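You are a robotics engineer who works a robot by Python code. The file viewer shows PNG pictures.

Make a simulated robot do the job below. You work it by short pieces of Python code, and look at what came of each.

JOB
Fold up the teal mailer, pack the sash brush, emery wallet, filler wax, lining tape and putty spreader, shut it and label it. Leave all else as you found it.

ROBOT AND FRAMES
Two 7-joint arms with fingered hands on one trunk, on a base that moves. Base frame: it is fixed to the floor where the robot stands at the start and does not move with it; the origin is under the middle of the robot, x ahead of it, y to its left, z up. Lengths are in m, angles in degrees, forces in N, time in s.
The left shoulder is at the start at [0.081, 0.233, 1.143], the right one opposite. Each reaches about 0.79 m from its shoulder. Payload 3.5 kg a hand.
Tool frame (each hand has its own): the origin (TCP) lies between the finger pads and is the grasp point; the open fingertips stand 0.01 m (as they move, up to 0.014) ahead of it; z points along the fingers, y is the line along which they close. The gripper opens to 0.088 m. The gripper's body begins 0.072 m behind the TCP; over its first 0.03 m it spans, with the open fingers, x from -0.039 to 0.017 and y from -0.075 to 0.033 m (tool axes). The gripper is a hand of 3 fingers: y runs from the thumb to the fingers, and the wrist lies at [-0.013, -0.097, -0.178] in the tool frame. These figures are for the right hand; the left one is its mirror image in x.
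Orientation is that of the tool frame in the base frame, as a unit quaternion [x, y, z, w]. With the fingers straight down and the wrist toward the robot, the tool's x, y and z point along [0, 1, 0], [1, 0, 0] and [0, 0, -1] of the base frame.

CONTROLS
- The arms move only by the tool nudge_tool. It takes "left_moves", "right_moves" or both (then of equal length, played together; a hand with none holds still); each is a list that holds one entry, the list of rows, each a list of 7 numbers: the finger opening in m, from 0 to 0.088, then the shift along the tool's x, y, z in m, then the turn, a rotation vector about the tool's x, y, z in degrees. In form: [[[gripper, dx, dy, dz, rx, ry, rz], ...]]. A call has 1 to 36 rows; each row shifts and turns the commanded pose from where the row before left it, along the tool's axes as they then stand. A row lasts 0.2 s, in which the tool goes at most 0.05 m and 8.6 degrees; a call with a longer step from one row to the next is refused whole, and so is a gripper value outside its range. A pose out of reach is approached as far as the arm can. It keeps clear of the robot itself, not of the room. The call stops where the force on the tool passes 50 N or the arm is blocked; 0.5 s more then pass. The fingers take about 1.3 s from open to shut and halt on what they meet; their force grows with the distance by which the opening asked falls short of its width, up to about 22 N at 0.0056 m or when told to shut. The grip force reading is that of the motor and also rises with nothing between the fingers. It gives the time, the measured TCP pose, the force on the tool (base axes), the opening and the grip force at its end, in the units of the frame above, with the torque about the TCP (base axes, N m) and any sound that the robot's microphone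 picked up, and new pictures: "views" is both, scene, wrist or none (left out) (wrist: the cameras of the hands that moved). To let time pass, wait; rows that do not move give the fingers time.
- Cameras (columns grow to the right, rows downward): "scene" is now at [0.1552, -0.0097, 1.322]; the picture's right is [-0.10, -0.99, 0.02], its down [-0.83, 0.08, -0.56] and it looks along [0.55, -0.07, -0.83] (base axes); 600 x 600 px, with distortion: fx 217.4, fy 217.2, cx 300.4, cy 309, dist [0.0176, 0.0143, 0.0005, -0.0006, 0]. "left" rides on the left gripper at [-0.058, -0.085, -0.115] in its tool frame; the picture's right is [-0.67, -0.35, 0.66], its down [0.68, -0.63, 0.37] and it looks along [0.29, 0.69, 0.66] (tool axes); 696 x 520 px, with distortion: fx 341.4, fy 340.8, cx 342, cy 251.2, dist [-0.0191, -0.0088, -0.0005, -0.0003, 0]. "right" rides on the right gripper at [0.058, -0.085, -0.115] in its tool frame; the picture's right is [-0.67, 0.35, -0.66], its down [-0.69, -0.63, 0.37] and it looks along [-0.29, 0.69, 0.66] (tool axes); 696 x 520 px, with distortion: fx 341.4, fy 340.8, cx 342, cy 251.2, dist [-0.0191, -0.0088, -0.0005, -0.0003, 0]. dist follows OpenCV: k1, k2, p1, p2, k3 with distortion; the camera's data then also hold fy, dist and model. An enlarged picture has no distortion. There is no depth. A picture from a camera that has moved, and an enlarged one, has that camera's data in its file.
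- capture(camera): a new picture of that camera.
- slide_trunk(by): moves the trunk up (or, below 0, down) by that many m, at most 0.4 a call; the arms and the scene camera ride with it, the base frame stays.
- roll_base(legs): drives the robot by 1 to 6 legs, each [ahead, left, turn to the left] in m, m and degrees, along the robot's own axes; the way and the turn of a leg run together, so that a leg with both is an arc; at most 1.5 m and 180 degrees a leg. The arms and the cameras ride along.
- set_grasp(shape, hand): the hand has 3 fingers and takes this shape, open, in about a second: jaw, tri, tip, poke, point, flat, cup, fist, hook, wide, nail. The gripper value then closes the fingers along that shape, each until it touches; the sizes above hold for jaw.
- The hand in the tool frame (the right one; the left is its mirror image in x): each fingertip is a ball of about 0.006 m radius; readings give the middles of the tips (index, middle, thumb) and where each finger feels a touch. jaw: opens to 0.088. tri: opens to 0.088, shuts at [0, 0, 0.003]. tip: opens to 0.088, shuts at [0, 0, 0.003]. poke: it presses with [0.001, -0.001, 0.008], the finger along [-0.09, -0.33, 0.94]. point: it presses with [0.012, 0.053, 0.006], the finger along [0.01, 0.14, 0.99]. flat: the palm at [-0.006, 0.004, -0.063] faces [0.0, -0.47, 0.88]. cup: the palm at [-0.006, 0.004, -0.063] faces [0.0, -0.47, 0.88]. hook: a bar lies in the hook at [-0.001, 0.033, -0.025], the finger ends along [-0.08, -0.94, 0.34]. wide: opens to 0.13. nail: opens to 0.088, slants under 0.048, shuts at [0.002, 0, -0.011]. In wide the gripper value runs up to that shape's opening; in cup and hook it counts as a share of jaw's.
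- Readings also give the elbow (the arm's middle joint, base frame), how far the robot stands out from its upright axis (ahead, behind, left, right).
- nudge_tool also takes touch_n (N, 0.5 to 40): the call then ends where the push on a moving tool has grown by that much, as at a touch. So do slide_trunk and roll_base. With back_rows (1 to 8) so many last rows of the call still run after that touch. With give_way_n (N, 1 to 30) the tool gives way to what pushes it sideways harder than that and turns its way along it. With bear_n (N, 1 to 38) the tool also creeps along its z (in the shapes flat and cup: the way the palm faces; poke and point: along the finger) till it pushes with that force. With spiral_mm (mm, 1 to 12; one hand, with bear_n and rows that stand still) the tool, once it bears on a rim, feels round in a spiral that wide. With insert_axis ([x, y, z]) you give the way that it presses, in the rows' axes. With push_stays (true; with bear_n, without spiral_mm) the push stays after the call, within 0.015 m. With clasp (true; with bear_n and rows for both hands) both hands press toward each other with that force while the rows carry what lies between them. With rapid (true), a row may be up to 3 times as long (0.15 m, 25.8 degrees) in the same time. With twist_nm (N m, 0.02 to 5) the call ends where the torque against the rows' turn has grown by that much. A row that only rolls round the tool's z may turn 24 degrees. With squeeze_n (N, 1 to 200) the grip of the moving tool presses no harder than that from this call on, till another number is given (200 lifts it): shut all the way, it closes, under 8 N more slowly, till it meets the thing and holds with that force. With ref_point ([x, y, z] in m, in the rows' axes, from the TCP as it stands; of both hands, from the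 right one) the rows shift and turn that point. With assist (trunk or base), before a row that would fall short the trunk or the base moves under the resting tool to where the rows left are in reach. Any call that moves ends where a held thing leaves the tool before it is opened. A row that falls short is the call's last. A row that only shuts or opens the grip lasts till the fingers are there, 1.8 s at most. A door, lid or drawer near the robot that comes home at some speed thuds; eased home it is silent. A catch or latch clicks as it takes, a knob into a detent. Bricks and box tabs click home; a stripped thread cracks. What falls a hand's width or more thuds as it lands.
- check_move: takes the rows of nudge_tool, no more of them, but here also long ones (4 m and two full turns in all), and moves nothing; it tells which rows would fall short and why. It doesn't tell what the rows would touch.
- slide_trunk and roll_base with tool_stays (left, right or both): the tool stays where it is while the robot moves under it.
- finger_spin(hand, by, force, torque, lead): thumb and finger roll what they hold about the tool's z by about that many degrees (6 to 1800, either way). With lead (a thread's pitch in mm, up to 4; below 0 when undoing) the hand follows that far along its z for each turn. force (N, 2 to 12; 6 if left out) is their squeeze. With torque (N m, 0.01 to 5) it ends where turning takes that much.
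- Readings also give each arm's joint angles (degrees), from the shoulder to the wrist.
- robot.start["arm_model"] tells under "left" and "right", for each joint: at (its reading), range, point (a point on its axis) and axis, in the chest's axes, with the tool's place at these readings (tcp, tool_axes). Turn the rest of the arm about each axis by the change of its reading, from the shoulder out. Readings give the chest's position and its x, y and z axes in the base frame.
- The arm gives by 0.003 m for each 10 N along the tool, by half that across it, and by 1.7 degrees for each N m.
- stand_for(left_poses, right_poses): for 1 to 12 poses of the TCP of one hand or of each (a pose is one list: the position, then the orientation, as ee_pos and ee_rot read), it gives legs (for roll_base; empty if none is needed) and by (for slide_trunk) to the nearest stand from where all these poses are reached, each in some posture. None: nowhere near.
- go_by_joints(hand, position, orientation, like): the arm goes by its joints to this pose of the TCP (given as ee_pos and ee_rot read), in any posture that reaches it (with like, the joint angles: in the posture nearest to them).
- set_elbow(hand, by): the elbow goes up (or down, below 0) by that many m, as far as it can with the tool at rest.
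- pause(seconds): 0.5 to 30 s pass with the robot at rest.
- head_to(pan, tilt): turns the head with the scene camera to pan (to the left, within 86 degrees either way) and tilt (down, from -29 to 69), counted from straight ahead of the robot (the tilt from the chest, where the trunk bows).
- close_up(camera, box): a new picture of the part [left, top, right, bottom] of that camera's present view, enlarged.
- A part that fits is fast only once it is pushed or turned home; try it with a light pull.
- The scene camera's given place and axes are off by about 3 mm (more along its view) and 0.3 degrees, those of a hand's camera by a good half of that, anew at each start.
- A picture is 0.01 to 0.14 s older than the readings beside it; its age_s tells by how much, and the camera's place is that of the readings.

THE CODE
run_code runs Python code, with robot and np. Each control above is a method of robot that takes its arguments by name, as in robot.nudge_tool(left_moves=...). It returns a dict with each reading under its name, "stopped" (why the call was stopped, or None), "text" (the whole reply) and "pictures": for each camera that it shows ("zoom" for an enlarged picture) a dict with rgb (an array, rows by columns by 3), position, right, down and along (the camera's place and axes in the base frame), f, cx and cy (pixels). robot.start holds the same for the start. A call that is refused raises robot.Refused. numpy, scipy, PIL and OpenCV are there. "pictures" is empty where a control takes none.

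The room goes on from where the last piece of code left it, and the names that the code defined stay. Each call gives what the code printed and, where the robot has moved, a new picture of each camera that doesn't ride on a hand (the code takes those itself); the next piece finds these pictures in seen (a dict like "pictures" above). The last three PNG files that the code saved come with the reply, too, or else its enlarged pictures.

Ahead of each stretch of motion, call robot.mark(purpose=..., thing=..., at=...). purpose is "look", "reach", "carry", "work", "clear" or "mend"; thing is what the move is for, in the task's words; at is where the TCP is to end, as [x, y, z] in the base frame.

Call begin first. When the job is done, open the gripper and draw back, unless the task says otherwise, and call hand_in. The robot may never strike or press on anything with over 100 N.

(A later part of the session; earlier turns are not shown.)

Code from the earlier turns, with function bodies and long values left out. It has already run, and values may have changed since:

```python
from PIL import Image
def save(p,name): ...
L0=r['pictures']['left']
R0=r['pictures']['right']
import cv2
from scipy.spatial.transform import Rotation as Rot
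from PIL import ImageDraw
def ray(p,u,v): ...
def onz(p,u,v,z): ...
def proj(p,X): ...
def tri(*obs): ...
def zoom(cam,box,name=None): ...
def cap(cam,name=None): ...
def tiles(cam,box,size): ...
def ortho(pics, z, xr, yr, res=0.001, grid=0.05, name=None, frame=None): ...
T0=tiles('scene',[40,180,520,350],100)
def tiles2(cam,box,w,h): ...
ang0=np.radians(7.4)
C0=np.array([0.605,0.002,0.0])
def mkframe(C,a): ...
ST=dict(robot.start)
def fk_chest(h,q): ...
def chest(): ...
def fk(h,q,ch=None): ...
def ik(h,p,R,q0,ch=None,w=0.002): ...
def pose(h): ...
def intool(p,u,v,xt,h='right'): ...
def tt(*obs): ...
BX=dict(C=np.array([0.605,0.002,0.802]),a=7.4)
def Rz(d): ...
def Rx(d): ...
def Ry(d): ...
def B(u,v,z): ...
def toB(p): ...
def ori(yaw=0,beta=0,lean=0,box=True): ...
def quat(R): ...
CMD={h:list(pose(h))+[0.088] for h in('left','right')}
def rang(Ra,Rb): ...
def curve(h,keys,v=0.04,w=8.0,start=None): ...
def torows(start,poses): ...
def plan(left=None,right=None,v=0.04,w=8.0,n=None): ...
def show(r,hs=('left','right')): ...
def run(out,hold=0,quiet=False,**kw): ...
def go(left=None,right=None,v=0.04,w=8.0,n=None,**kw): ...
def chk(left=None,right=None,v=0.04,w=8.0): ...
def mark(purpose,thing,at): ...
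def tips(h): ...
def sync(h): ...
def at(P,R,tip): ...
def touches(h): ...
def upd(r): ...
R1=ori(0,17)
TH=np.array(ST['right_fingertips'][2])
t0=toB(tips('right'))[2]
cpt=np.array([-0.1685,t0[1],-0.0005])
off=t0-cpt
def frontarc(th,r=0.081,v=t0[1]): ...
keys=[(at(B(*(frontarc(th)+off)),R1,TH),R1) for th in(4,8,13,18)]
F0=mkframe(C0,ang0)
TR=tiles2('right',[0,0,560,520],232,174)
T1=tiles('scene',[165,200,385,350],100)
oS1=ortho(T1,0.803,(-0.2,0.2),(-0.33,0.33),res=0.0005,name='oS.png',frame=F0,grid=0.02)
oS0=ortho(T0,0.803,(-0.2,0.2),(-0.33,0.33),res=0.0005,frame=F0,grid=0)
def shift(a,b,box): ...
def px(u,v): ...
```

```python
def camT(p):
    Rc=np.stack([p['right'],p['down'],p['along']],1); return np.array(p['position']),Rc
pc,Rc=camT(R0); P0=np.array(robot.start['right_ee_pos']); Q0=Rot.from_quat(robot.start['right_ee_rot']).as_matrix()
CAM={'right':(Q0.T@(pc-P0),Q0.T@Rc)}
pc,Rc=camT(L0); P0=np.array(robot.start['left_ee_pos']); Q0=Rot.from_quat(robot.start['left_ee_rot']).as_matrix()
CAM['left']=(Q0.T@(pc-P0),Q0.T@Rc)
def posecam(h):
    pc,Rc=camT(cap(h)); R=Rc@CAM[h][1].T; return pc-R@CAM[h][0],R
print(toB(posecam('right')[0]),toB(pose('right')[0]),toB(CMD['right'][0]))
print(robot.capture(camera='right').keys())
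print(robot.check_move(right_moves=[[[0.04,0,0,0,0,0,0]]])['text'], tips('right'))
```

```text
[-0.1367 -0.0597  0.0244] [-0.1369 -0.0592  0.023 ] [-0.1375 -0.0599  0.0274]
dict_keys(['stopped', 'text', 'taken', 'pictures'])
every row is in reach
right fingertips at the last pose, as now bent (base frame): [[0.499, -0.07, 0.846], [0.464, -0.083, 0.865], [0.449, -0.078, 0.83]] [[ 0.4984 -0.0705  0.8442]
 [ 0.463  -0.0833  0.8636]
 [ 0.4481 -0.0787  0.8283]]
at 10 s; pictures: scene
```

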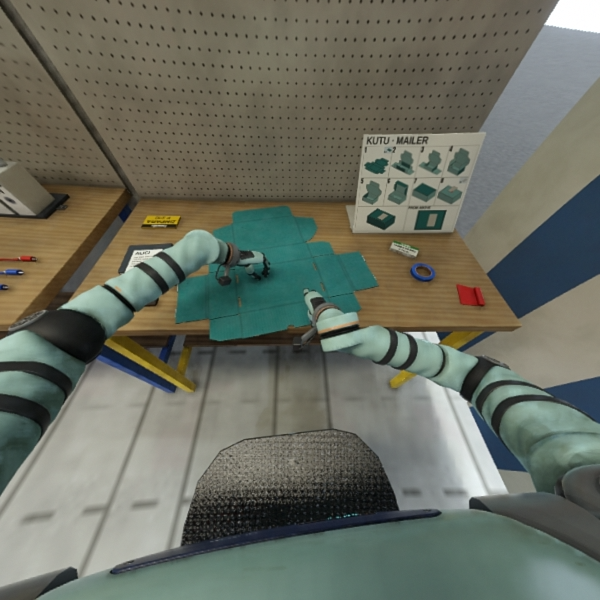

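```python
import re,ast
def getcmd(h,R=None,n=6):
    R=CMD[h][1] if R is None else R
    acc=[]
    for i in range(n):
        d=np.ones(3)*0.001*i/n
        t=robot.check_move(**{h+'_moves':[[[CMD[h][2]]+(R.T@d).tolist()+[0,0,0]]]})['text']
        m=re.search(h+r' fingertips at the last pose.*?: (\[\[.*?\]\])',t)
        T=np.array(ast.literal_eval(m.group(1)))
        acc.append((T-np.array(ST[h+'_fingertips'])@R.T).mean(0)-d)
    return np.mean(acc,0)
def resync(h):
    CMD[h][0]=getcmd(h)
print(toB(getcmd('right')),toB(getcmd('left')),toB(pose('left')[0]))
BX['C']=C0+Rz(7.4)@np.array([0.002,0,0]); BX['C'][2]=0.803; BX['a']=7.9
mark('work','teal mailer base (hold down)',CMD['left'][0])
r=go(left=[(None,)],n=1,hold=3,bear_n=16,push_stays=True)
resync('right')
R1=ori(0,21); TH=np.array([0.0005,-0.0275,-0.011])
mark('mend','teal mailer front wall',at(B(-0.167,-0.07,0.003),R1,TH))
r=go(right=[(at(B(-0.1755,-0.07,0.012),R1,TH),R1),(at(B(-0.176,-0.07,0.0025),R1,TH),R1)],n=4,hold=1)
print(toB(tips('right')),touches('right'))
```

```text
[-0.1359 -0.0585  0.0249] [0.0293 0.0495 0.0091] [0.0304 0.0496 0.0127]
  left err mm [ 1.1  0.8 -1.4] deg 0.16
t 11.4 stopped: None
  left pos [0.6289, 0.0552, 0.8152] box [0.029  0.0494 0.0122] F [-0.2  2.5 15.8] gap 0.0084 gf 0.1 q [66.6, 33.3, -53.9, 62.9, 104.3, -51.6, -23.6] elb [0.3382, 0.3257, 1.0089]
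  > left_mean force: [0.55, 2.58, 14.01]
  > left_still pressing with: 16
  > left_touch: [-, -, [-0.0026, -0.0131, 0.0095]]
  > right_mean force: [-0.21, 0.11, 0.32]
  > left joints allow a turn about the tool's z of: [30.0, -150.0]
  right err mm [-0.2 -0.7  0.6] deg 0.45
t 12.7 stopped: None
  right pos [0.4716, -0.0884, 0.8057] box [-0.1466 -0.0712  0.0027] F [ 0.9 -0.1  1.7] gap 0.0407 gf 0.0 q [36.1, 38.9, -55.6, 122.5, 16.7, -89.5, 94.9] elb [0.222, -0.3895, 0.9105]
  > left_still pressing with: 16
  > left_touch: [-, -, [-0.0033, -0.0124, 0.0104]]
  > right_touch: [-, -, [-0.0013, -0.03, -0.0056]]
  > right joints allow a turn about the tool's z of: [70.0, -210.0]
[[-0.1262 -0.0699  0.0225]
 [-0.1643 -0.0783  0.0391]
 [-0.1752 -0.0719  0.0048]] [None, None, array([-0.1765, -0.0727, -0.0029])]
at 13 s; pictures: scene
```

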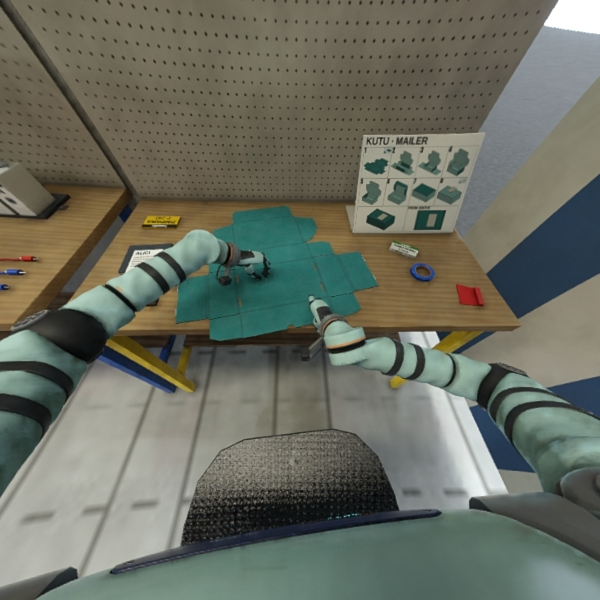

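```python
def ax(h,d,R=None):
    R=CMD[h][1] if R is None else R
    a=R.T@Rz(BX['a'])@np.array(d,float); return (a/np.linalg.norm(a)).tolist()
def run(out,hold=0,quiet=False,**kw):
    n=len(next(iter(out.values())))
    out={h:list(o)+[o[-1]]*hold for h,o in out.items()}; n+=hold
    for i in range(0,n,36):
        args={h+'_moves':[torows(CMD[h],o[i:i+36])] for h,o in out.items()}
        r=upd(robot.nudge_tool(**args,**kw))
        for h,o in out.items():
            last=o[min(i+36,n)-1]
            p,R=pose(h)
            CMD[h]=list(last)
            if r['stopped'] or 'give_way_n' in kw or rang(R,last[1])>2.5: CMD[h][1]=R
            c=getcmd(h,n=4)
            if np.linalg.norm(c-last[0])>0.0007: CMD[h][0]=c
            if not quiet: print(' ',h,'err mm',np.round((p-last[0])@Rz(BX['a'])*1000,1),'cmd-target',np.round((c-last[0])@Rz(BX['a'])*1000,1),'deg',round(rang(R,last[1]),2))
        if r['stopped']: break
    if not quiet: show(r,tuple(out))
    return r
def rel(h,du=0,dv=0,dz=0): return CMD[h][0]+Rz(BX['a'])@np.array([du,dv,dz])
mark('work','teal mailer front wall',rel('right',0.008))
r=go(right=[(rel('right',0.007),)],n=2,hold=5,bear_n=8,insert_axis=ax('right',[1,0,-0.2]))
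print(toB(tips('right')),touches('right'),ST['right_fingertips'])
zt=zoom('right',[240,300,440,450],'zt.png')
```

```text
right err mm [-1.3 -1.8  0. ] cmd-target [ 1.1 -0.4 -0.5] deg 0.27
t 14.3 stopped: None
  right pos [0.4776, -0.0887, 0.8051] box [-0.1407 -0.0723  0.0021] F [-7.8 -2.2  1.9] gap 0.0413 gf 0.0 q [36.8, 38.7, -55.2, 121.4, 17.5, -88.8, 94.2] elb [0.2231, -0.3887, 0.9142]
  > left_mean force: [1.64, 2.05, 14.85]
  > left_still pressing with: 16
  > left_touch: [-, -, [-0.0017, -0.0134, 0.0101]]
  > right_mean force: [-7.11, -2.6, 3.22]
  > right_touch: [-, -, [-0.0036, -0.0263, -0.0052]]
  > right joints allow a turn about the tool's z of: [70.0, -220.0]
[[-0.1202 -0.0711  0.0218]
 [-0.1582 -0.0795  0.0385]
 [-0.1696 -0.0718  0.0025]] [None, None, array([-0.1671, -0.076 , -0.0025])] [[0.0011, 0.0262, -0.0111], [-0.0072, -0.0034, -0.0403], [0.0006, -0.0269, -0.0107]]
at 14 s; pictures: scene, zt.png
```

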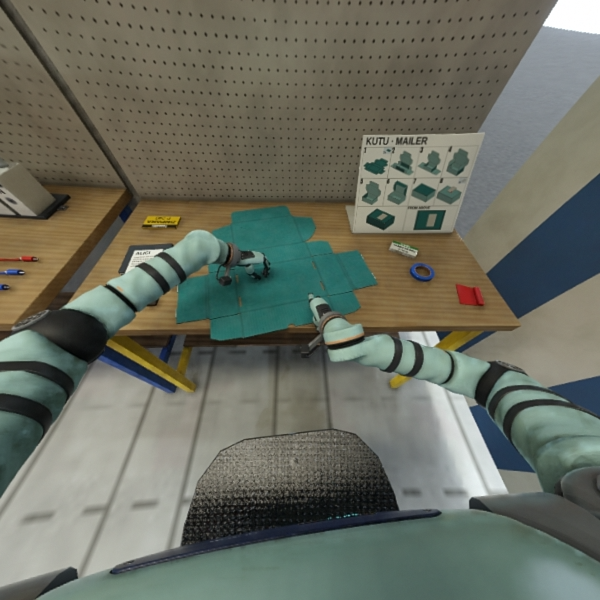

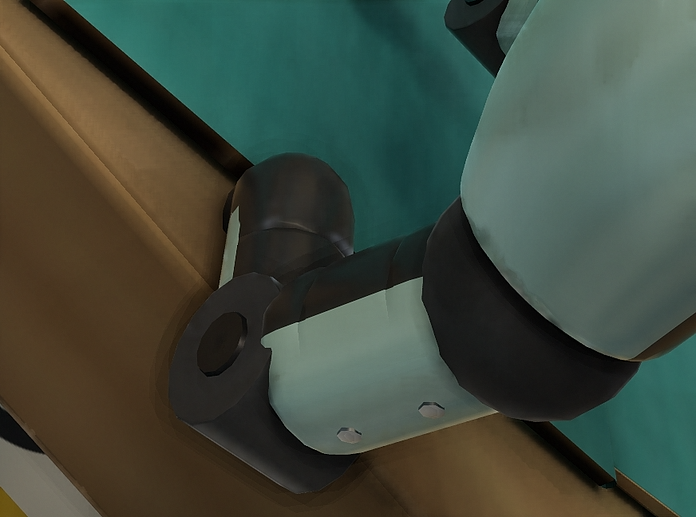

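```python
T1=tiles('scene',[165,200,385,350],100)
oS1=ortho(T1,0.803,(-0.2,0.2),(-0.33,0.33),res=0.0005,name='oS.png',frame=F0,grid=0.02)
def shift(a,b,box,s=40):
    l,t,r_,bt=box
    ga=a[...,0].astype(np.float32)-a[...,1]; gb=np.pad(b[...,0].astype(np.float32)-b[...,1],s,mode='edge')
    m=cv2.matchTemplate(gb[t:bt+2*s,l:r_+2*s],ga[t:bt,l:r_],cv2.TM_CCOEFF_NORMED)
    _,mx,_,loc=cv2.minMaxLoc(m); return (-(loc[1]-s)*0.5,-(loc[0]-s)*0.5,round(mx,2))
for u,v in[(-0.08,0.29),(-0.08,-0.29),(0.08,-0.29),(0.15,-0.2),(-0.046,0.127),(0.046,-0.127)]:
    x,y=px(u,v); print(u,v,shift(oS0,oS1,(x-45,y-45,x+45,y+45)))
```

```text
-0.08 0.29 (-2.0, -2.0, 1.0)
-0.08 -0.29 (11.0, -2.0, 1.0)
0.08 -0.29 (11.0, 1.0, 1.0)
0.15 -0.2 (8.5, 2.5, 1.0)
-0.046 0.127 (1.5, -1.5, 0.95)
0.046 -0.127 (7.5, 0.5, 0.99)
at 14 s; pictures: oS.png
```

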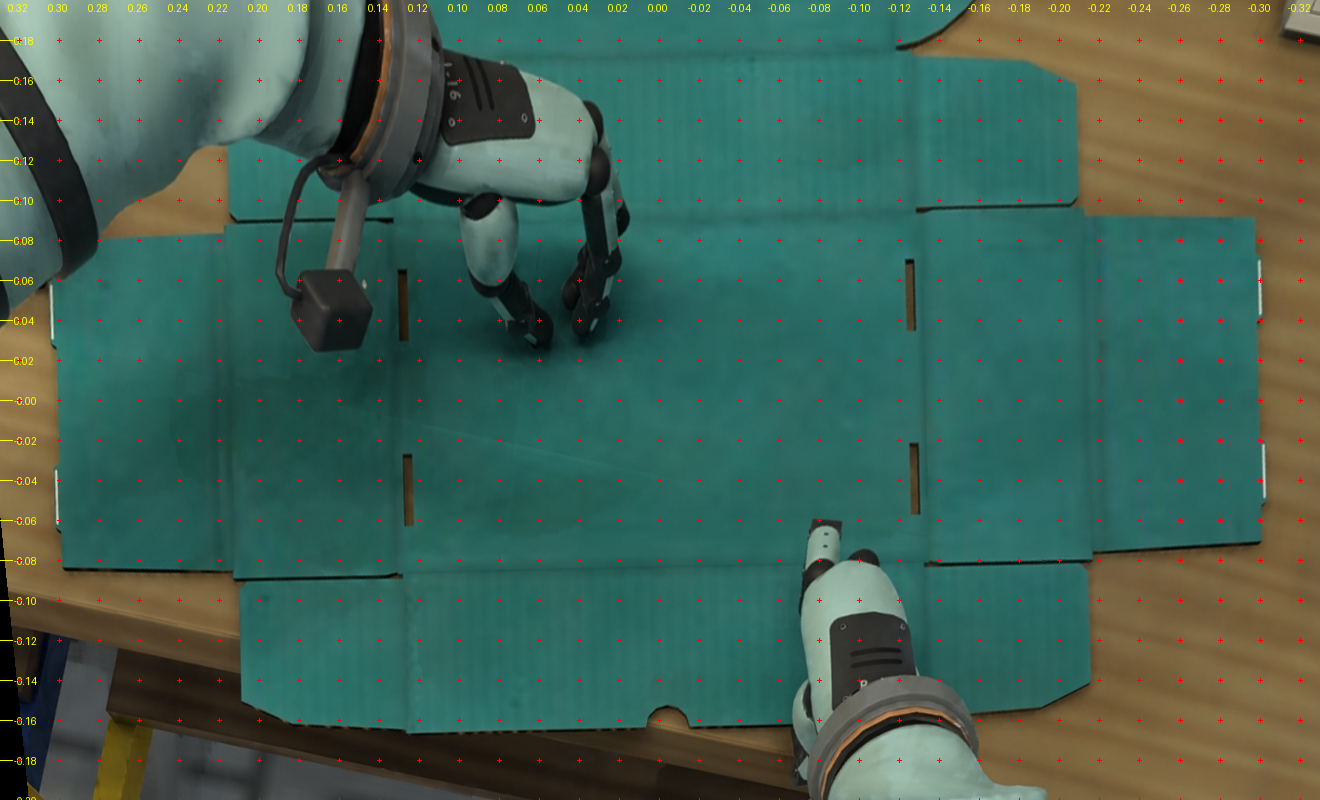

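```python
r=go(right=[(rel('right',0.0003,0,0.006),),(rel('right',0.0012,0,0.012),),(rel('right',0.0025,0,0.018),)],n=4,bear_n=6,insert_axis=ax('right',[1,0,0]))
print(toB(tips('right')),touches('right'),ST['right_fingertips'])
zt=zoom('right',[240,300,440,450],'zt.png'); pr=cap('right','r1.png')
```

```text
right err mm [-1.9 -0.1  1.5] cmd-target [-1.4  0.4 -0.1] deg 0.45
t 15.6 stopped: None
  right pos [0.4803, -0.087, 0.8241] box [-0.1377 -0.071   0.0211] F [-0.5 -0.4 -1. ] gap 0.0407 gf 0.0 q [37.5, 38.4, -53.1, 123.3, 20.3, -91.7, 93.4] elb [0.2305, -0.3884, 0.915]
  > left_still pressing with: 16
  > left_touch: [-, -, [-0.0029, -0.0129, 0.0101]]
  > right joints allow a turn about the tool's z of: [70.0, -80.0]
[[-0.1174 -0.0697  0.0409]
 [-0.1555 -0.0782  0.0575]
 [-0.1664 -0.0706  0.023 ]] [] [[0.0011, 0.0262, -0.0111], [-0.0072, -0.0034, -0.0403], [0.0005, -0.026, -0.0121]]
at 16 s; pictures: scene, zt.png, r1.png
```

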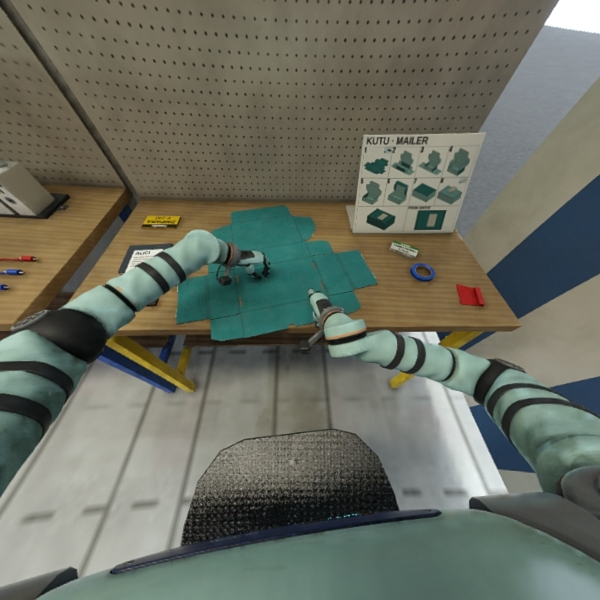

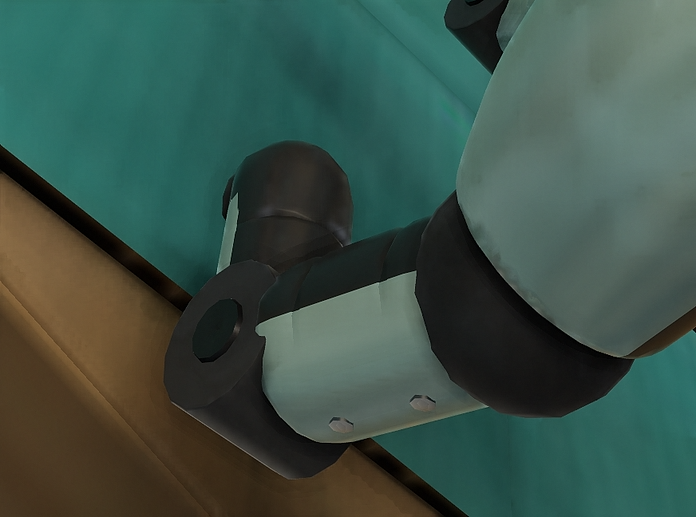

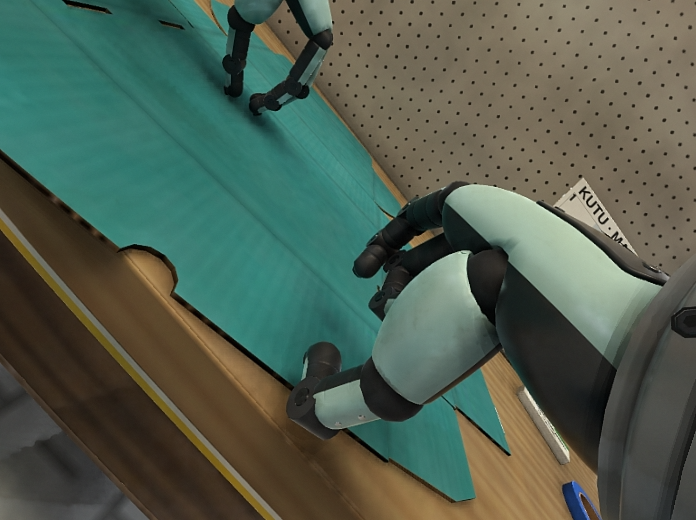

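```python
BX['C']=C0+Rz(7.4)@np.array([0.0045,-0.0005,0]); BX['C'][2]=0.803; BX['a']=8.7
TH=np.array([0.0005,-0.027,-0.0113])
def fw(th,r,v,o=0.0097):
    t=np.radians(th); return B(-0.0875-r*np.cos(t)-o*np.sin(t),v,r*np.sin(t)-o*np.cos(t))
R1=ori(0,32)
keys=[(at(B(-0.182,0.02,0.018),R1,TH),R1),(at(B(-0.183,0.085,-0.006),R1,TH),R1),(at(B(-0.174,0.10,-0.014),R1,TH),R1),(at(B(-0.160,0.10,-0.012),R1,TH),R1)]
chk(right=keys)
mark('mend','teal mailer front wall',keys[-1][0])
r=go(right=keys,v=0.025)
print(toB(tips('right')),touches('right'))
pr=cap('right','r1.png')
```

```text
5 rows: every row is in reach
right fingertips at the last pose, as now bent (base frame): [[0.481, 0.084, 0.818], [0.442, 0.07, 0.828], [0.437, 0.077, 0.792]]
  right err mm [ 0.1 -0.1  1.3] cmd-target [-0.3 -0.2 -0.5] deg 0.64
t 17.7 stopped: None
  right pos [0.465, 0.0805, 0.797] box [-0.131   0.0994 -0.006 ] F [-0.2 -0.1  0.2] gap 0.041 gf 0.1 q [41.8, 9.9, -67.5, 99.4, -5.2, -94.5, 103.6] elb [0.2396, -0.2432, 0.8759]
  > left_still pressing with: 16
  > left_touch: [-, -, [-0.003, -0.0129, 0.0097]]
  > right joints allow a turn about the tool's z of: [30.0, -130.0]
[[-0.1148  0.1006  0.0174]
 [-0.1554  0.0925  0.0263]
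 [-0.1595  0.1004 -0.0111]] []
at 18 s; pictures: scene, r1.png
```

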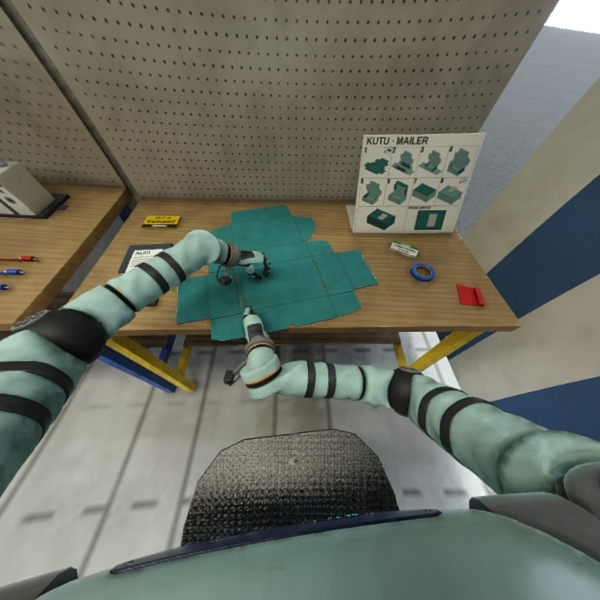

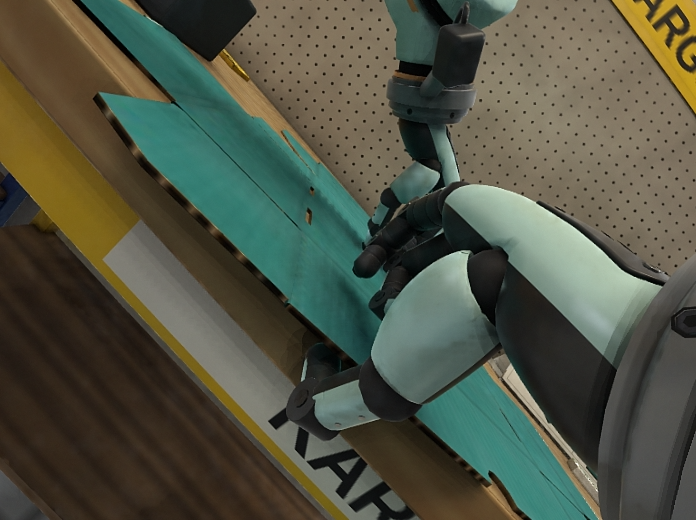

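```python
za=zoom('right',[70,0,230,120],'za.png')
zb=zoom('right',[210,70,370,190],'zb.png')
zc=zoom('right',[460,340,620,520],'zc.png')
```

```text
at 18 s; pictures: za.png, zb.png, zc.png
```

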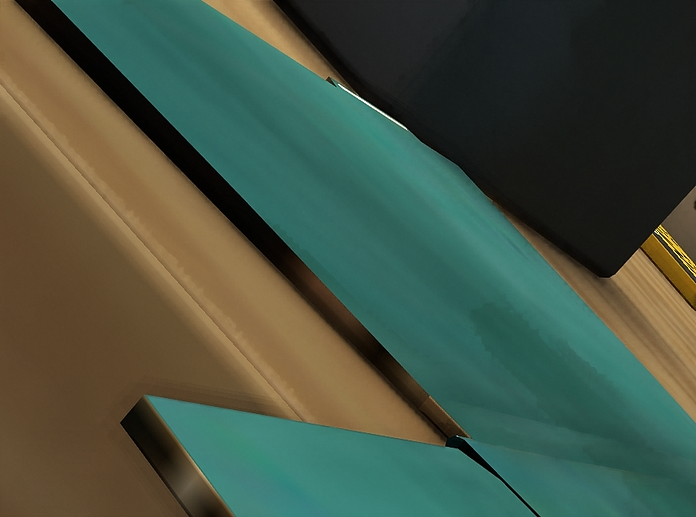

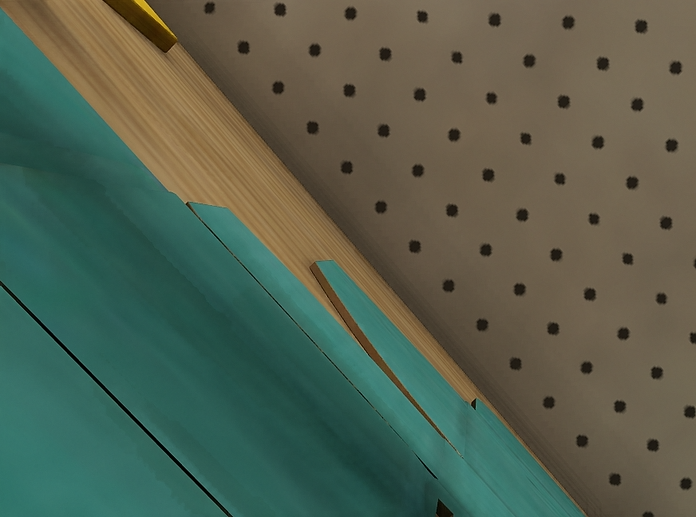

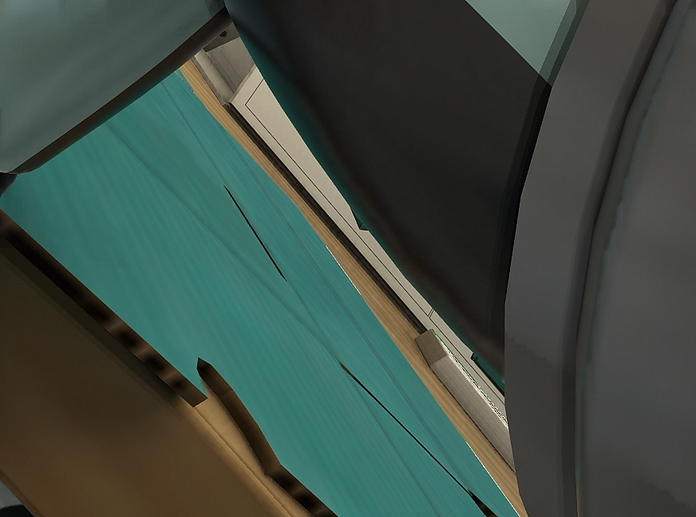

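```python
mark('work','teal mailer front wall',at(fw(62,0.068,0.095),R1,TH))
r=go(right=[(at(fw(th,0.0715,0.10),R1,TH),R1) for th in(4,10,18)],n=3,hold=3)
print(toB(tips('right')),touches('right'))
pr=cap('right','r1.png')
```

```text
right err mm [-1.  -0.1 -0.5] cmd-target [-0.5 -0.1 -0.5] deg 0.65
t 19.2 stopped: None
  right pos [0.4654, 0.0806, 0.8201] box [-0.1306  0.0994  0.0171] F [ 0.2 -0.6 -5.9] gap 0.0422 gf 0.1 q [42.0, 9.4, -65.0, 102.8, -3.2, -96.8, 100.4] elb [0.2421, -0.2374, 0.8752]
  > left_mean force: [2.8, 1.19, 17.01]
  > left_still pressing with: 16
  > left_touch: [-, -, [-0.0028, -0.0136, 0.0104]]
  > right_mean force: [-0.28, 0.12, -4.9]
  > right_touch: [-, -, [0.001, -0.0247, -0.0138]]
  > right joints allow a turn about the tool's z of: [30.0, -120.0]
[[-0.1145  0.1007  0.0405]
 [-0.1551  0.0925  0.0493]
 [-0.1591  0.1004  0.0119]] [None, None, array([-0.1588,  0.1004,  0.0155])]
at 19 s; pictures: scene, r1.png
```

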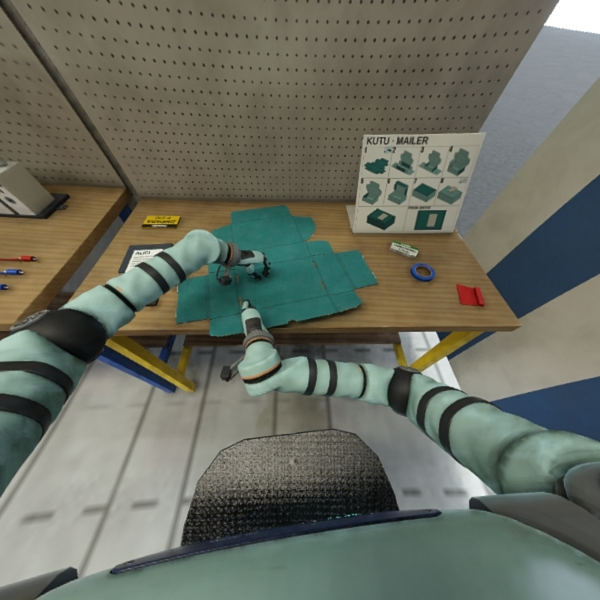

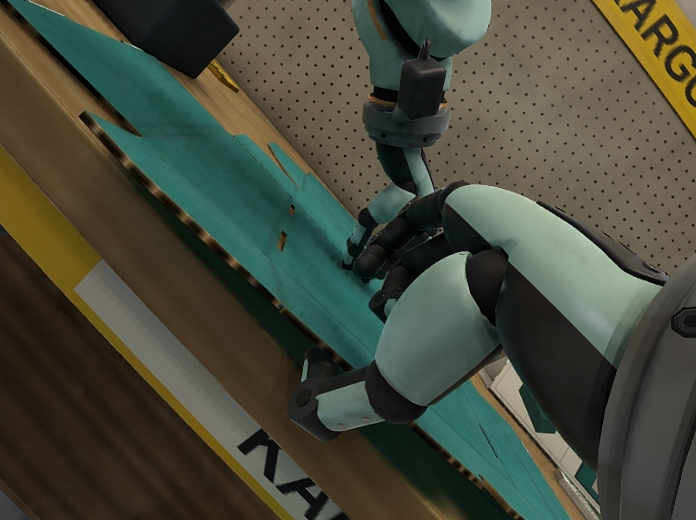

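```python
T1=tiles('scene',[165,200,385,350],100)
FB=lambda P: (P*[1,1,0])@Rz(BX['a']).T+np.array([BX['C'][0],BX['C'][1],0])+P*[0,0,1]
oS1=ortho(T1,0.803,(-0.2,0.45),(-0.33,0.33),res=0.0006,name='oS.png',frame=FB,grid=0.02)
za=zoom('right',[0,0,320,240],'za.png')
zb=zoom('right',[380,330,640,520],'zb.png')
```

```text
at 19 s; pictures: oS.png, za.png, zb.png
```

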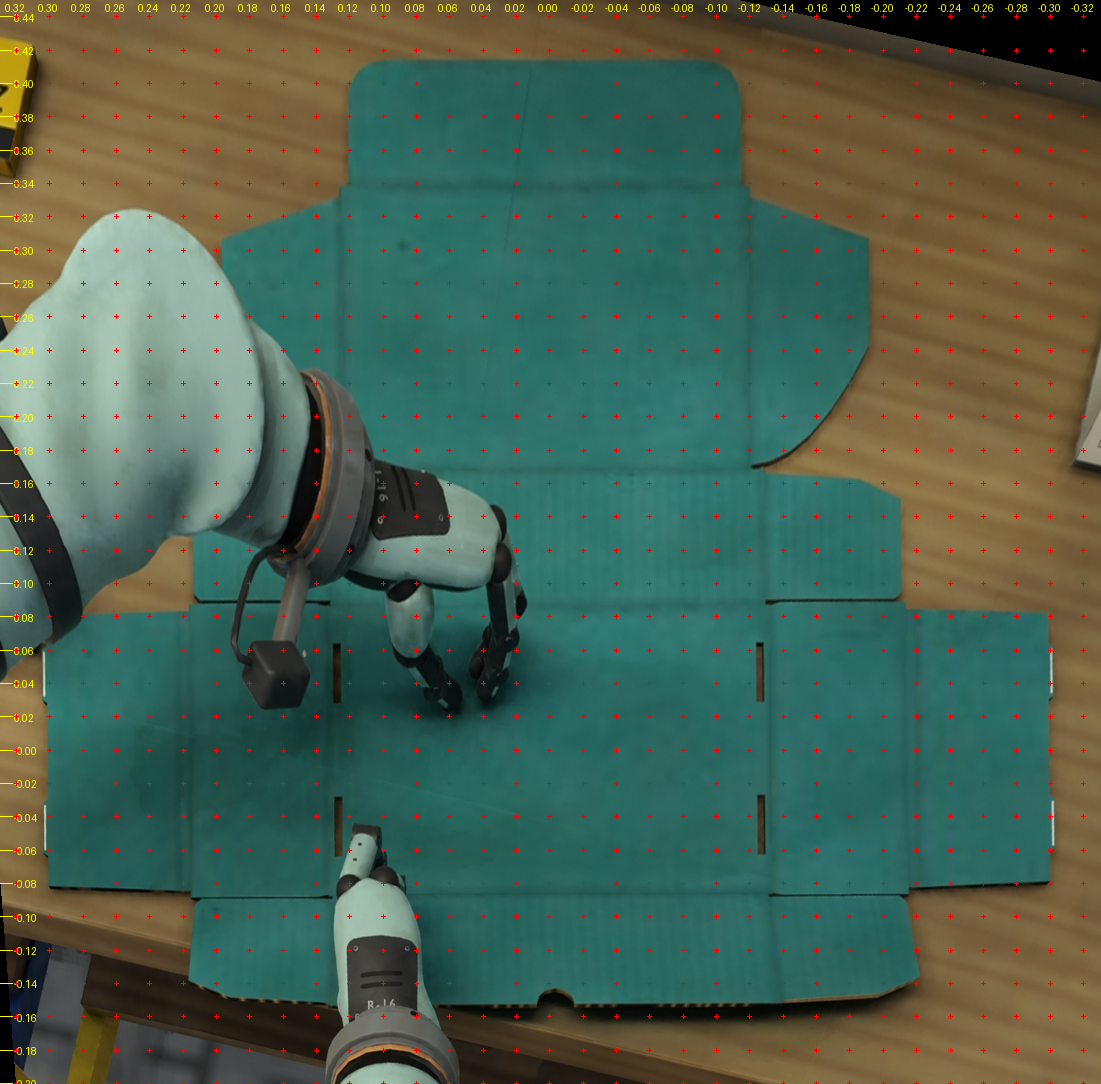

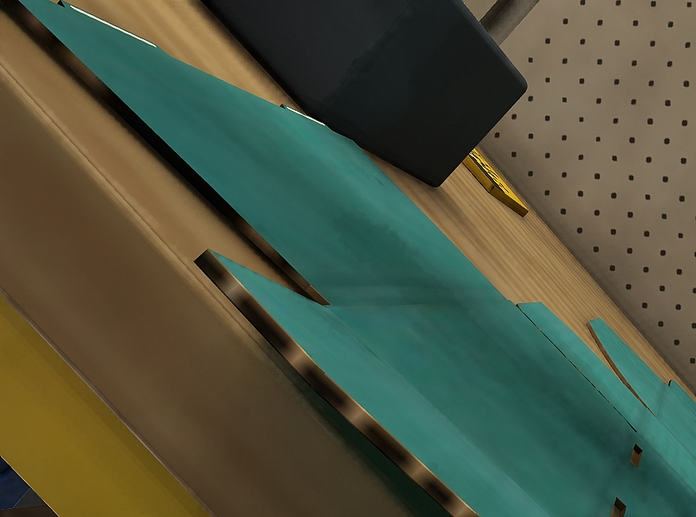

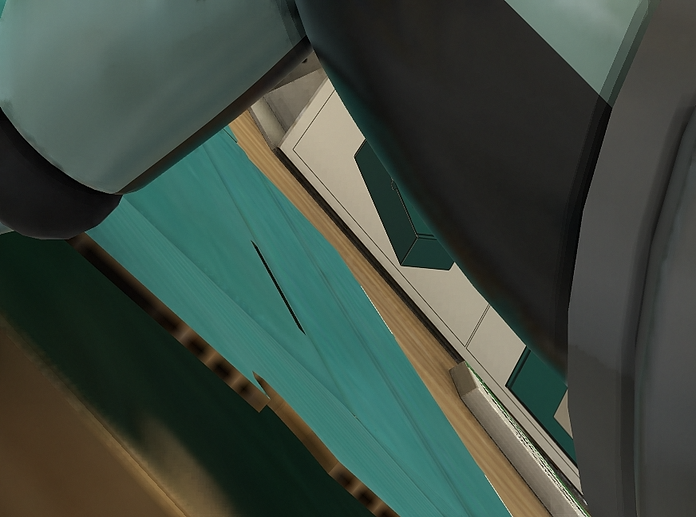

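```python
r=go(right=[(at(fw(th,rr,0.10,0.0085),R1,TH),R1) for th,rr in((28,0.071),(40,0.070),(52,0.069),(63,0.068))],n=5,hold=3)
print(toB(tips('right')),touches('right'))
pr=cap('right','r1.png')
def wallang(t,u0=-0.0875,sgn=-1):
    d=np.array([(t[0]-u0)*sgn,t[2]]); return np.degrees(np.arctan2(d[1],d[0])+np.arcsin(0.003/np.linalg.norm(d))),np.linalg.norm(d)
print(wallang(touches('right')[2]))
```

```text
right err mm [-0.9 -0.4  1.6] cmd-target [0.1 0.2 0.1] deg 0.71
t 21.3 stopped: None
  right pos [0.4977, 0.0852, 0.8661] box [-0.098   0.0991  0.0631] F [-1.8 -2.1 -3.1] gap 0.042 gf 0.0 q [47.4, 8.1, -59.0, 102.7, 3.4, -98.2, 95.5] elb [0.2639, -0.2259, 0.8904]
  > left_mean force: [2.98, 0.39, 14.68]
  > left_still pressing with: 16
  > left_touch: [-, -, [-0.0031, -0.0128, 0.0106]]
  > right_mean force: [-2.85, -1.81, -3.62]
  > right_touch: [-, -, [0.0039, -0.0217, -0.0122]]
  > right joints allow a turn about the tool's z of: [30.0, -100.0]
[[-0.0819  0.1003  0.0866]
 [-0.1225  0.0921  0.0953]
 [-0.1277  0.1031  0.0585]] [None, None, array([-0.1228,  0.1029,  0.0617])]
(np.float64(62.610550474589225), np.float64(0.07106451134437071))
at 21 s; pictures: scene, r1.png
```

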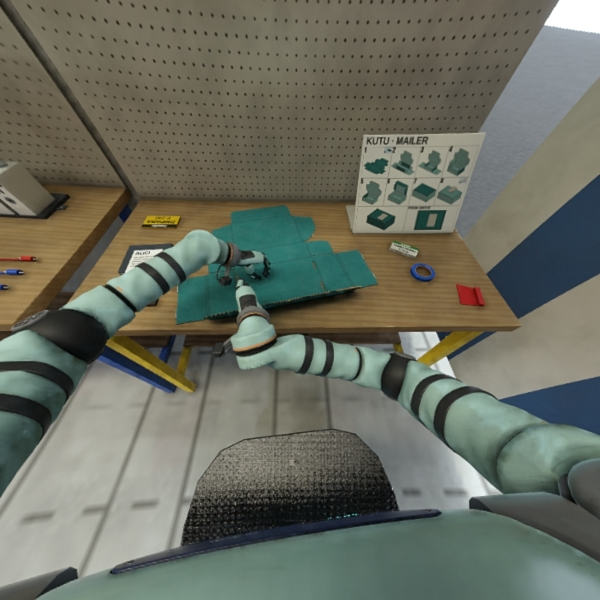

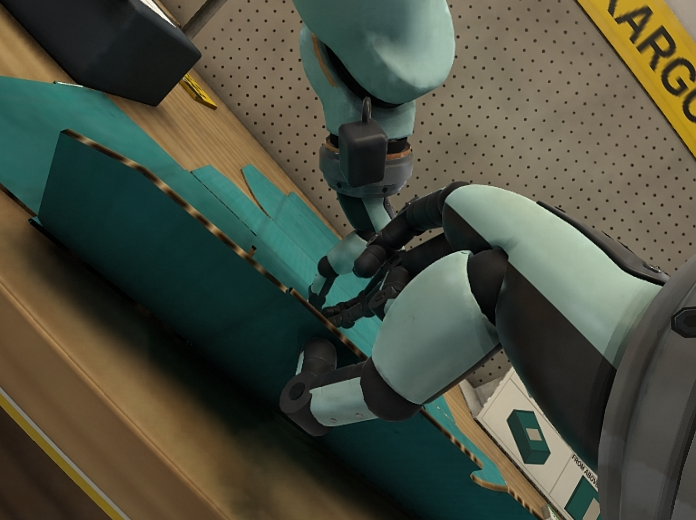

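```python
R1=ori(0,28)
keys=[(at(fw(th,rr,v_,0.0085),R1,TH),R1) for th,rr,v_ in((48,0.066,0.09),(38,0.063,0.05),(40,0.063,-0.03))]
mark('work','teal mailer front wall',keys[-1][0])
r=go(right=keys,v=0.03)
print(toB(tips('right')),touches('right'))
# box model (flat coordinates on the inner face)
def rot_about(p0,axis,deg):
    T=np.eye(4); R=Rot.from_rotvec(np.array(axis,float)*np.radians(deg)).as_matrix(); T[:3,:3]=R; T[:3,3]=np.array(p0)-R@np.array(p0); return T
HZ=0.0
def panels(A):
    g=lambda k:A.get(k,0.0); T={'base':np.eye(4)}
    T['F']=rot_about([-0.0875,0,HZ],[0,1,0],g('F')); T['K']=rot_about([0.0875,0,HZ],[0,-1,0],g('K'))
    T['lid']=T['K']@rot_about([0.168,0,HZ],[0,-1,0],g('lid')); T['tuck']=T['lid']@rot_about([0.338,0,HZ],[0,-1,0],g('tuck'))
    for s,n in((1,'L'),(-1,'R')):
        T['F'+n]=T['F']@rot_about([0,s*0.130,HZ],[s,0,0],g('F'+n)); T['K'+n]=T['K']@rot_about([0,s*0.130,HZ],[s,0,0],g('K'+n))
        T['W'+n]=T['lid']@rot_about([0,s*0.122,HZ],[s,0,0],g('W'+n))
        T['O'+n]=rot_about([0,s*0.1325,HZ],[s,0,0],g('O'+n)); T['M'+n]=T['O'+n]@rot_about([0,s*0.215,HZ],[s,0,0],g('M'+n)); T['I'+n]=T['M'+n]@rot_about([0,s*0.221,HZ],[s,0,0],g('I'+n))
    return T
OUT={'base':[(-.0875,-.1325),(-.0875,.1325),(.0875,.1325),(.0875,-.1325)],'F':[(-.0875,-.13),(-.0875,.13),(-.168,.13),(-.168,-.13)],'K':[(.0875,-.13),(.0875,.13),(.168,.13),(.168,-.13)],
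'lid':[(.168,-.122),(.168,.122),(.338,.122),(.338,-.122)],'tuck':[(.338,-.118),(.338,.118),(.398,.118),(.409,.113),(.414,.102),(.414,-.102),(.409,-.113),(.398,-.118)]}
for s,n in((1,'L'),(-1,'R')):
    e=[(.0895,.13),(.0895,.209),(.093,.212),(.150,.212),(.162,.187),(.166,.13)]
    OUT['F'+n]=[(-u,s*v) for u,v in e]; OUT['K'+n]=[(u,s*v) for u,v in e]
    OUT['W'+n]=[(u,s*v) for u,v in[(.170,.122),(.174,.139),(.186,.157),(.21,.176),(.243,.194),(.307,.194),(.331,.122)]]
    OUT['O'+n]=[(-.0875,s*.1325),(-.0875,s*.215),(.0875,s*.215),(.0875,s*.1325)]
    OUT['M'+n]=[(-.084,s*.215),(-.084,s*.221),(.084,s*.221),(.084,s*.215)]
    OUT['I'+n]=[(-.084,s*.221),(-.081,s*.299),(.081,s*.299),(.084,s*.221)]
ANG={}
def pt(name,u,v,z=0.0,A=None):
    return (panels(ANG if A is None else A)[name]@np.array([u,v,z,1]))[:3]
def overlay(p,name,A=None,only=None):
    I=Image.fromarray(p['rgb']).copy(); D=ImageDraw.Draw(I); T=panels(ANG if A is None else A)
    for k,o in OUT.items():
        if only and k not in only: continue
        P=np.array([B(*(T[k]@np.array([u,v,0,1]))[:3]) for u,v in o+o[:1]])
        if ((P-np.array(p['position']))@np.array(p['along'])).min()<0.02: continue
        D.line([tuple(x) for x in proj(p,P)],fill=(255,60,60),width=1)
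    I.save(name)
def fitang(key,obs,lo=-30,hi=150):
    # obs: (pic,px,py,panel,u,v)
    best=None
    for a in np.arange(lo,hi,0.5):
        A=dict(ANG); A[key]=a
        e=sum(np.sum((proj(p,B(*pt(pn,u,v,0,A)))[0]-[x,y])**2) for p,x,y,pn,u,v in obs)
        if best is None or e<best[1]: best=(a,e)
    return best[0],np.sqrt(best[1]/len(obs))
zs=zoom('scene',[170,230,390,350],'s1.png'); pr=cap('right','r1.png')
```

```text
right err mm [-0.6 -1.6  2. ] cmd-target [ 0.2 -0.   0.6] deg 0.18
t 22.8 stopped: None
  right pos [0.503, -0.0467, 0.8417] box [-0.1127 -0.0321  0.0387] F [-1.4  0.7 -0.9] gap 0.0423 gf 0.0 q [39.8, 31.3, -54.1, 118.1, 11.4, -89.2, 92.3] elb [0.2428, -0.3524, 0.9061]
  > left_still pressing with: 16
  > left_touch: [-, -, [-0.0034, -0.0138, 0.0106]]
  > right_touch: [-, -, [0.004, -0.0224, -0.0151]]
  > right joints allow a turn about the tool's z of: [60.0, -190.0]
[[-0.0948 -0.031   0.0608]
 [-0.1346 -0.0394  0.0727]
 [-0.1427 -0.0281  0.0365]] [None, None, array([-0.1396, -0.0282,  0.0415])]
at 23 s; pictures: scene, s1.png, r1.png
```

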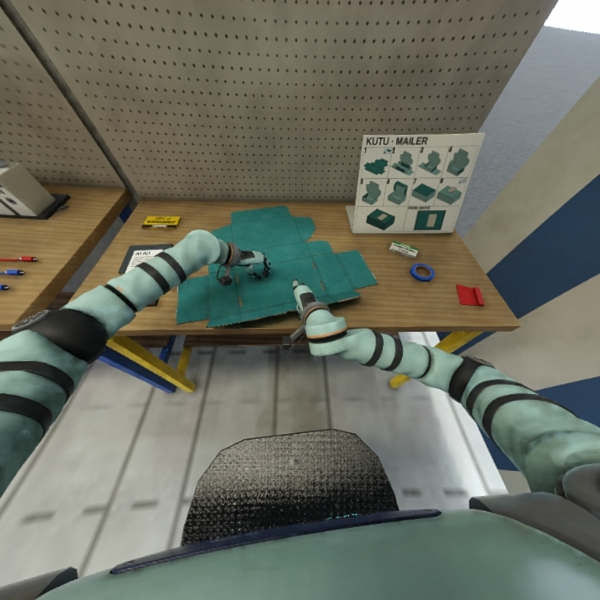

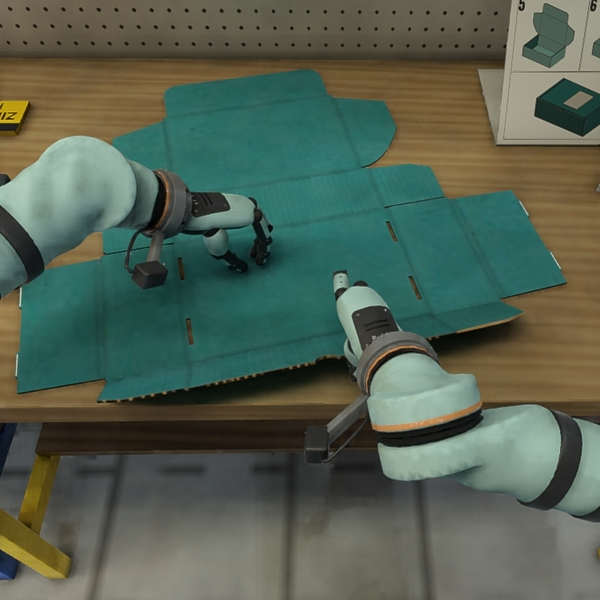

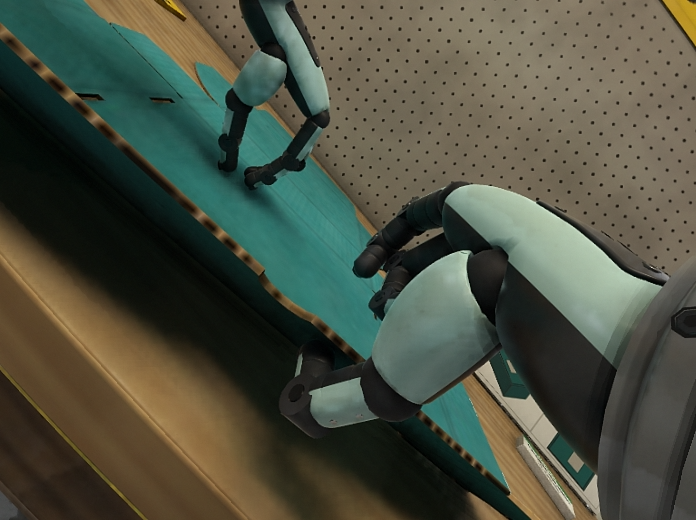

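```python
r=upd(robot.pause(seconds=0.8)); show(r,('right',))
print(wallang(touches('right')[2]))
ANG['F']=wallang(touches('right')[2])[0]
overlay(zs,'s1.png')
```

```text
t 23.6 stopped: None
  right pos [0.5029, -0.0469, 0.8415] box [-0.1128 -0.0323  0.0385] F [-0.9  0.  -1. ] gap 0.0423 gf 0.0 q [39.8, 31.3, -54.1, 118.1, 11.3, -89.3, 92.3] elb [0.24, -0.3538, 0.9048]
  > left_mean force: [2.75, 1.24, 14.58]
  > left_still pressing with: 16
  > left_touch: [-, -, [-0.0033, -0.013, 0.009]]
  > right_mean force: [-1.51, 0.27, -0.99]
  > right_touch: [-, -, [0.0038, -0.0223, -0.014]]
(np.float64(40.688572815606584), np.float64(0.06551315047196987))
at 24 s; pictures: scene, s1.png
```

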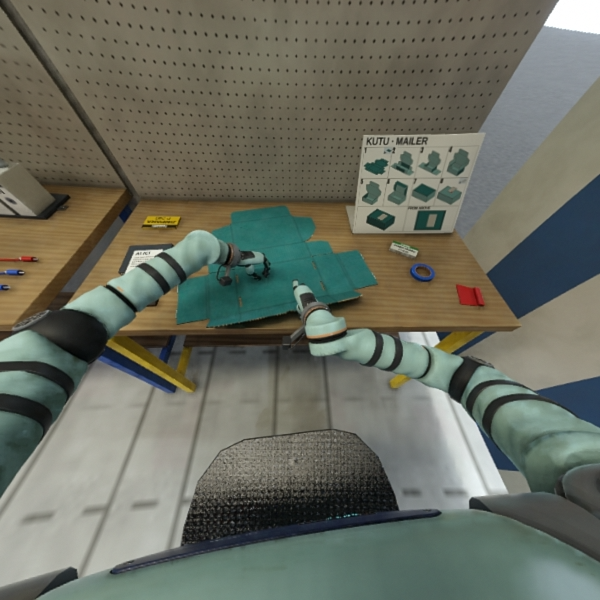

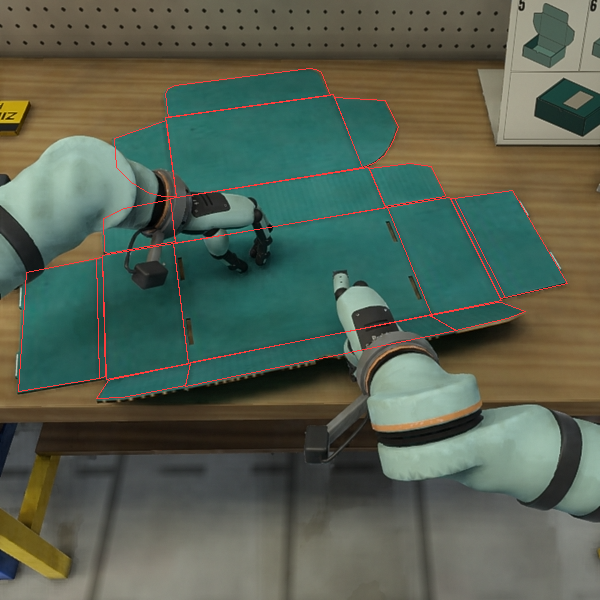

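```python
R1=ori(0,25)
keys=[(at(fw(th,0.065,-0.028,0.0085),R1,TH),R1) for th in (55,70,85,100,112,122)]
mark('work','teal mailer front wall',keys[-1][0])
r=go(right=keys,v=0.016,hold=2)
print(toB(tips('right')),touches('right'))
print(wallang(touches('right')[2]))
ANG['F']=wallang(touches('right')[2])[0]
zs=zoom('scene',[170,230,390,350]); overlay(zs,'s1.png'); pr=cap('right','r1.png')
```

```text
right err mm [-1.7 -0.3  4.5] cmd-target [-0.2  0.4  0.9] deg 0.47
t 25.2 stopped: None
  right pos [0.5815, -0.0313, 0.8683] box [-0.0328 -0.0288  0.0653] F [-3.4 -0.3  0.1] gap 0.0418 gf 0.0 q [51.5, 27.7, -49.5, 103.4, 21.8, -84.1, 85.7] elb [0.2932, -0.3195, 0.9381]
  > left_mean force: [2.36, 1.17, 14.68]
  > left_still pressing with: 16
  > left_touch: [-, -, [-0.0021, -0.0132, 0.0086]]
  > right_mean force: [-3.14, -0.14, 0.35]
  > right_touch: [-, -, [0.0025, -0.0235, -0.0044]]
  > right joints allow a turn about the tool's z of: [70.0, -70.0]
[[-0.0138 -0.0275  0.0865]
 [-0.053  -0.0357  0.1003]
 [-0.0623 -0.0239  0.0645]] [None, None, array([-0.0559, -0.0263,  0.0592])]
(np.float64(120.65636560819792), np.float64(0.0671358743175358))
at 25 s; pictures: scene, s1.png, r1.png
```

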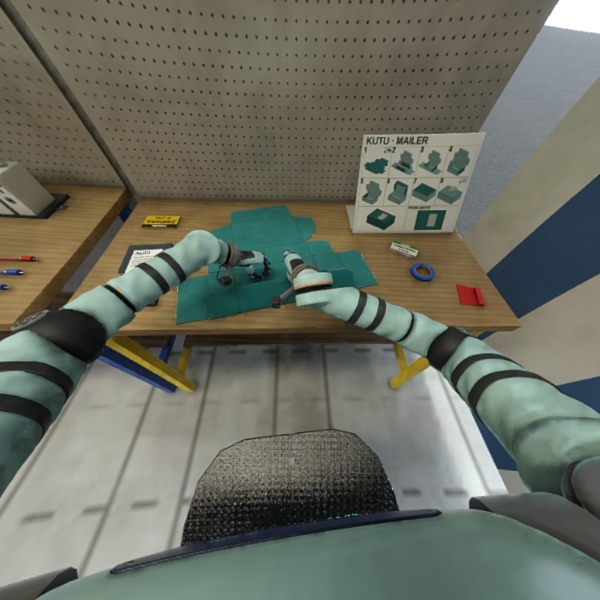

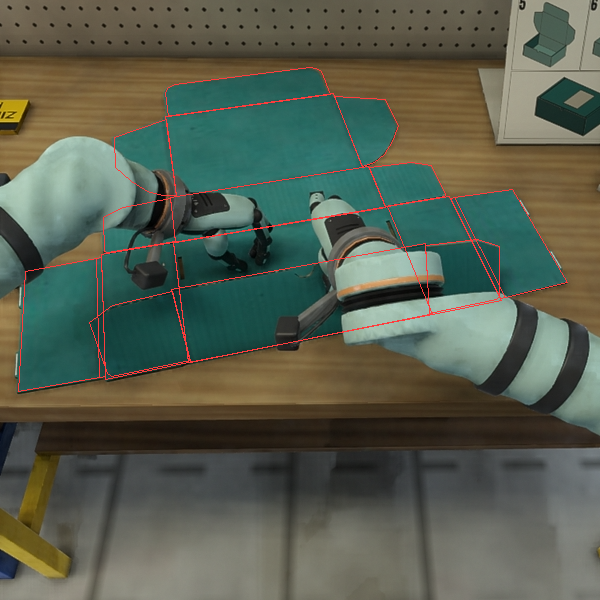

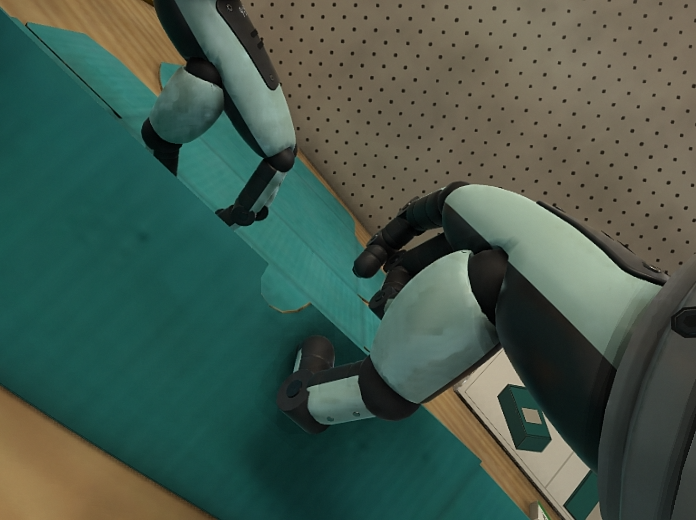

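```python
keys=[(at(fw(100,0.066,-0.029,0.0085),ori(0,16),TH),ori(0,16)),(B(-0.088,-0.03,0.072),ori(0,3))]
mark('reach','teal mailer front wall',keys[-1][0])
r=go(right=keys,v=0.016,w=6)
print(toB(tips('right')),touches('right'))
ANG['F']=95
zs=zoom('scene',[190,255,290,345]); overlay(zs,'s1.png'); pr=cap('right','r1.png')
```

```text
right err mm [0.  0.6 0.1] cmd-target [-0.1 -0.5 -0.4] deg 0.84
t 26.5 stopped: None
  right pos [0.527, -0.0403, 0.8751] box [-0.088  -0.0294  0.0721] F [-0.1  0.1 -0.1] gap 0.0419 gf 0.1 q [53.0, 24.8, -40.6, 107.8, 55.5, -112.5, 87.2] elb [0.2987, -0.3047, 0.9425]
  > left_still pressing with: 16
  > left_touch: [-, -, [-0.0031, -0.0112, 0.0102]]
  > right joints allow a turn about the tool's z of: [60.0, -300.0]
[[-0.0625 -0.028   0.0848]
 [-0.0938 -0.0363  0.1122]
 [-0.1157 -0.0253  0.0825]] []
at 27 s; pictures: scene, s1.png, r1.png
```

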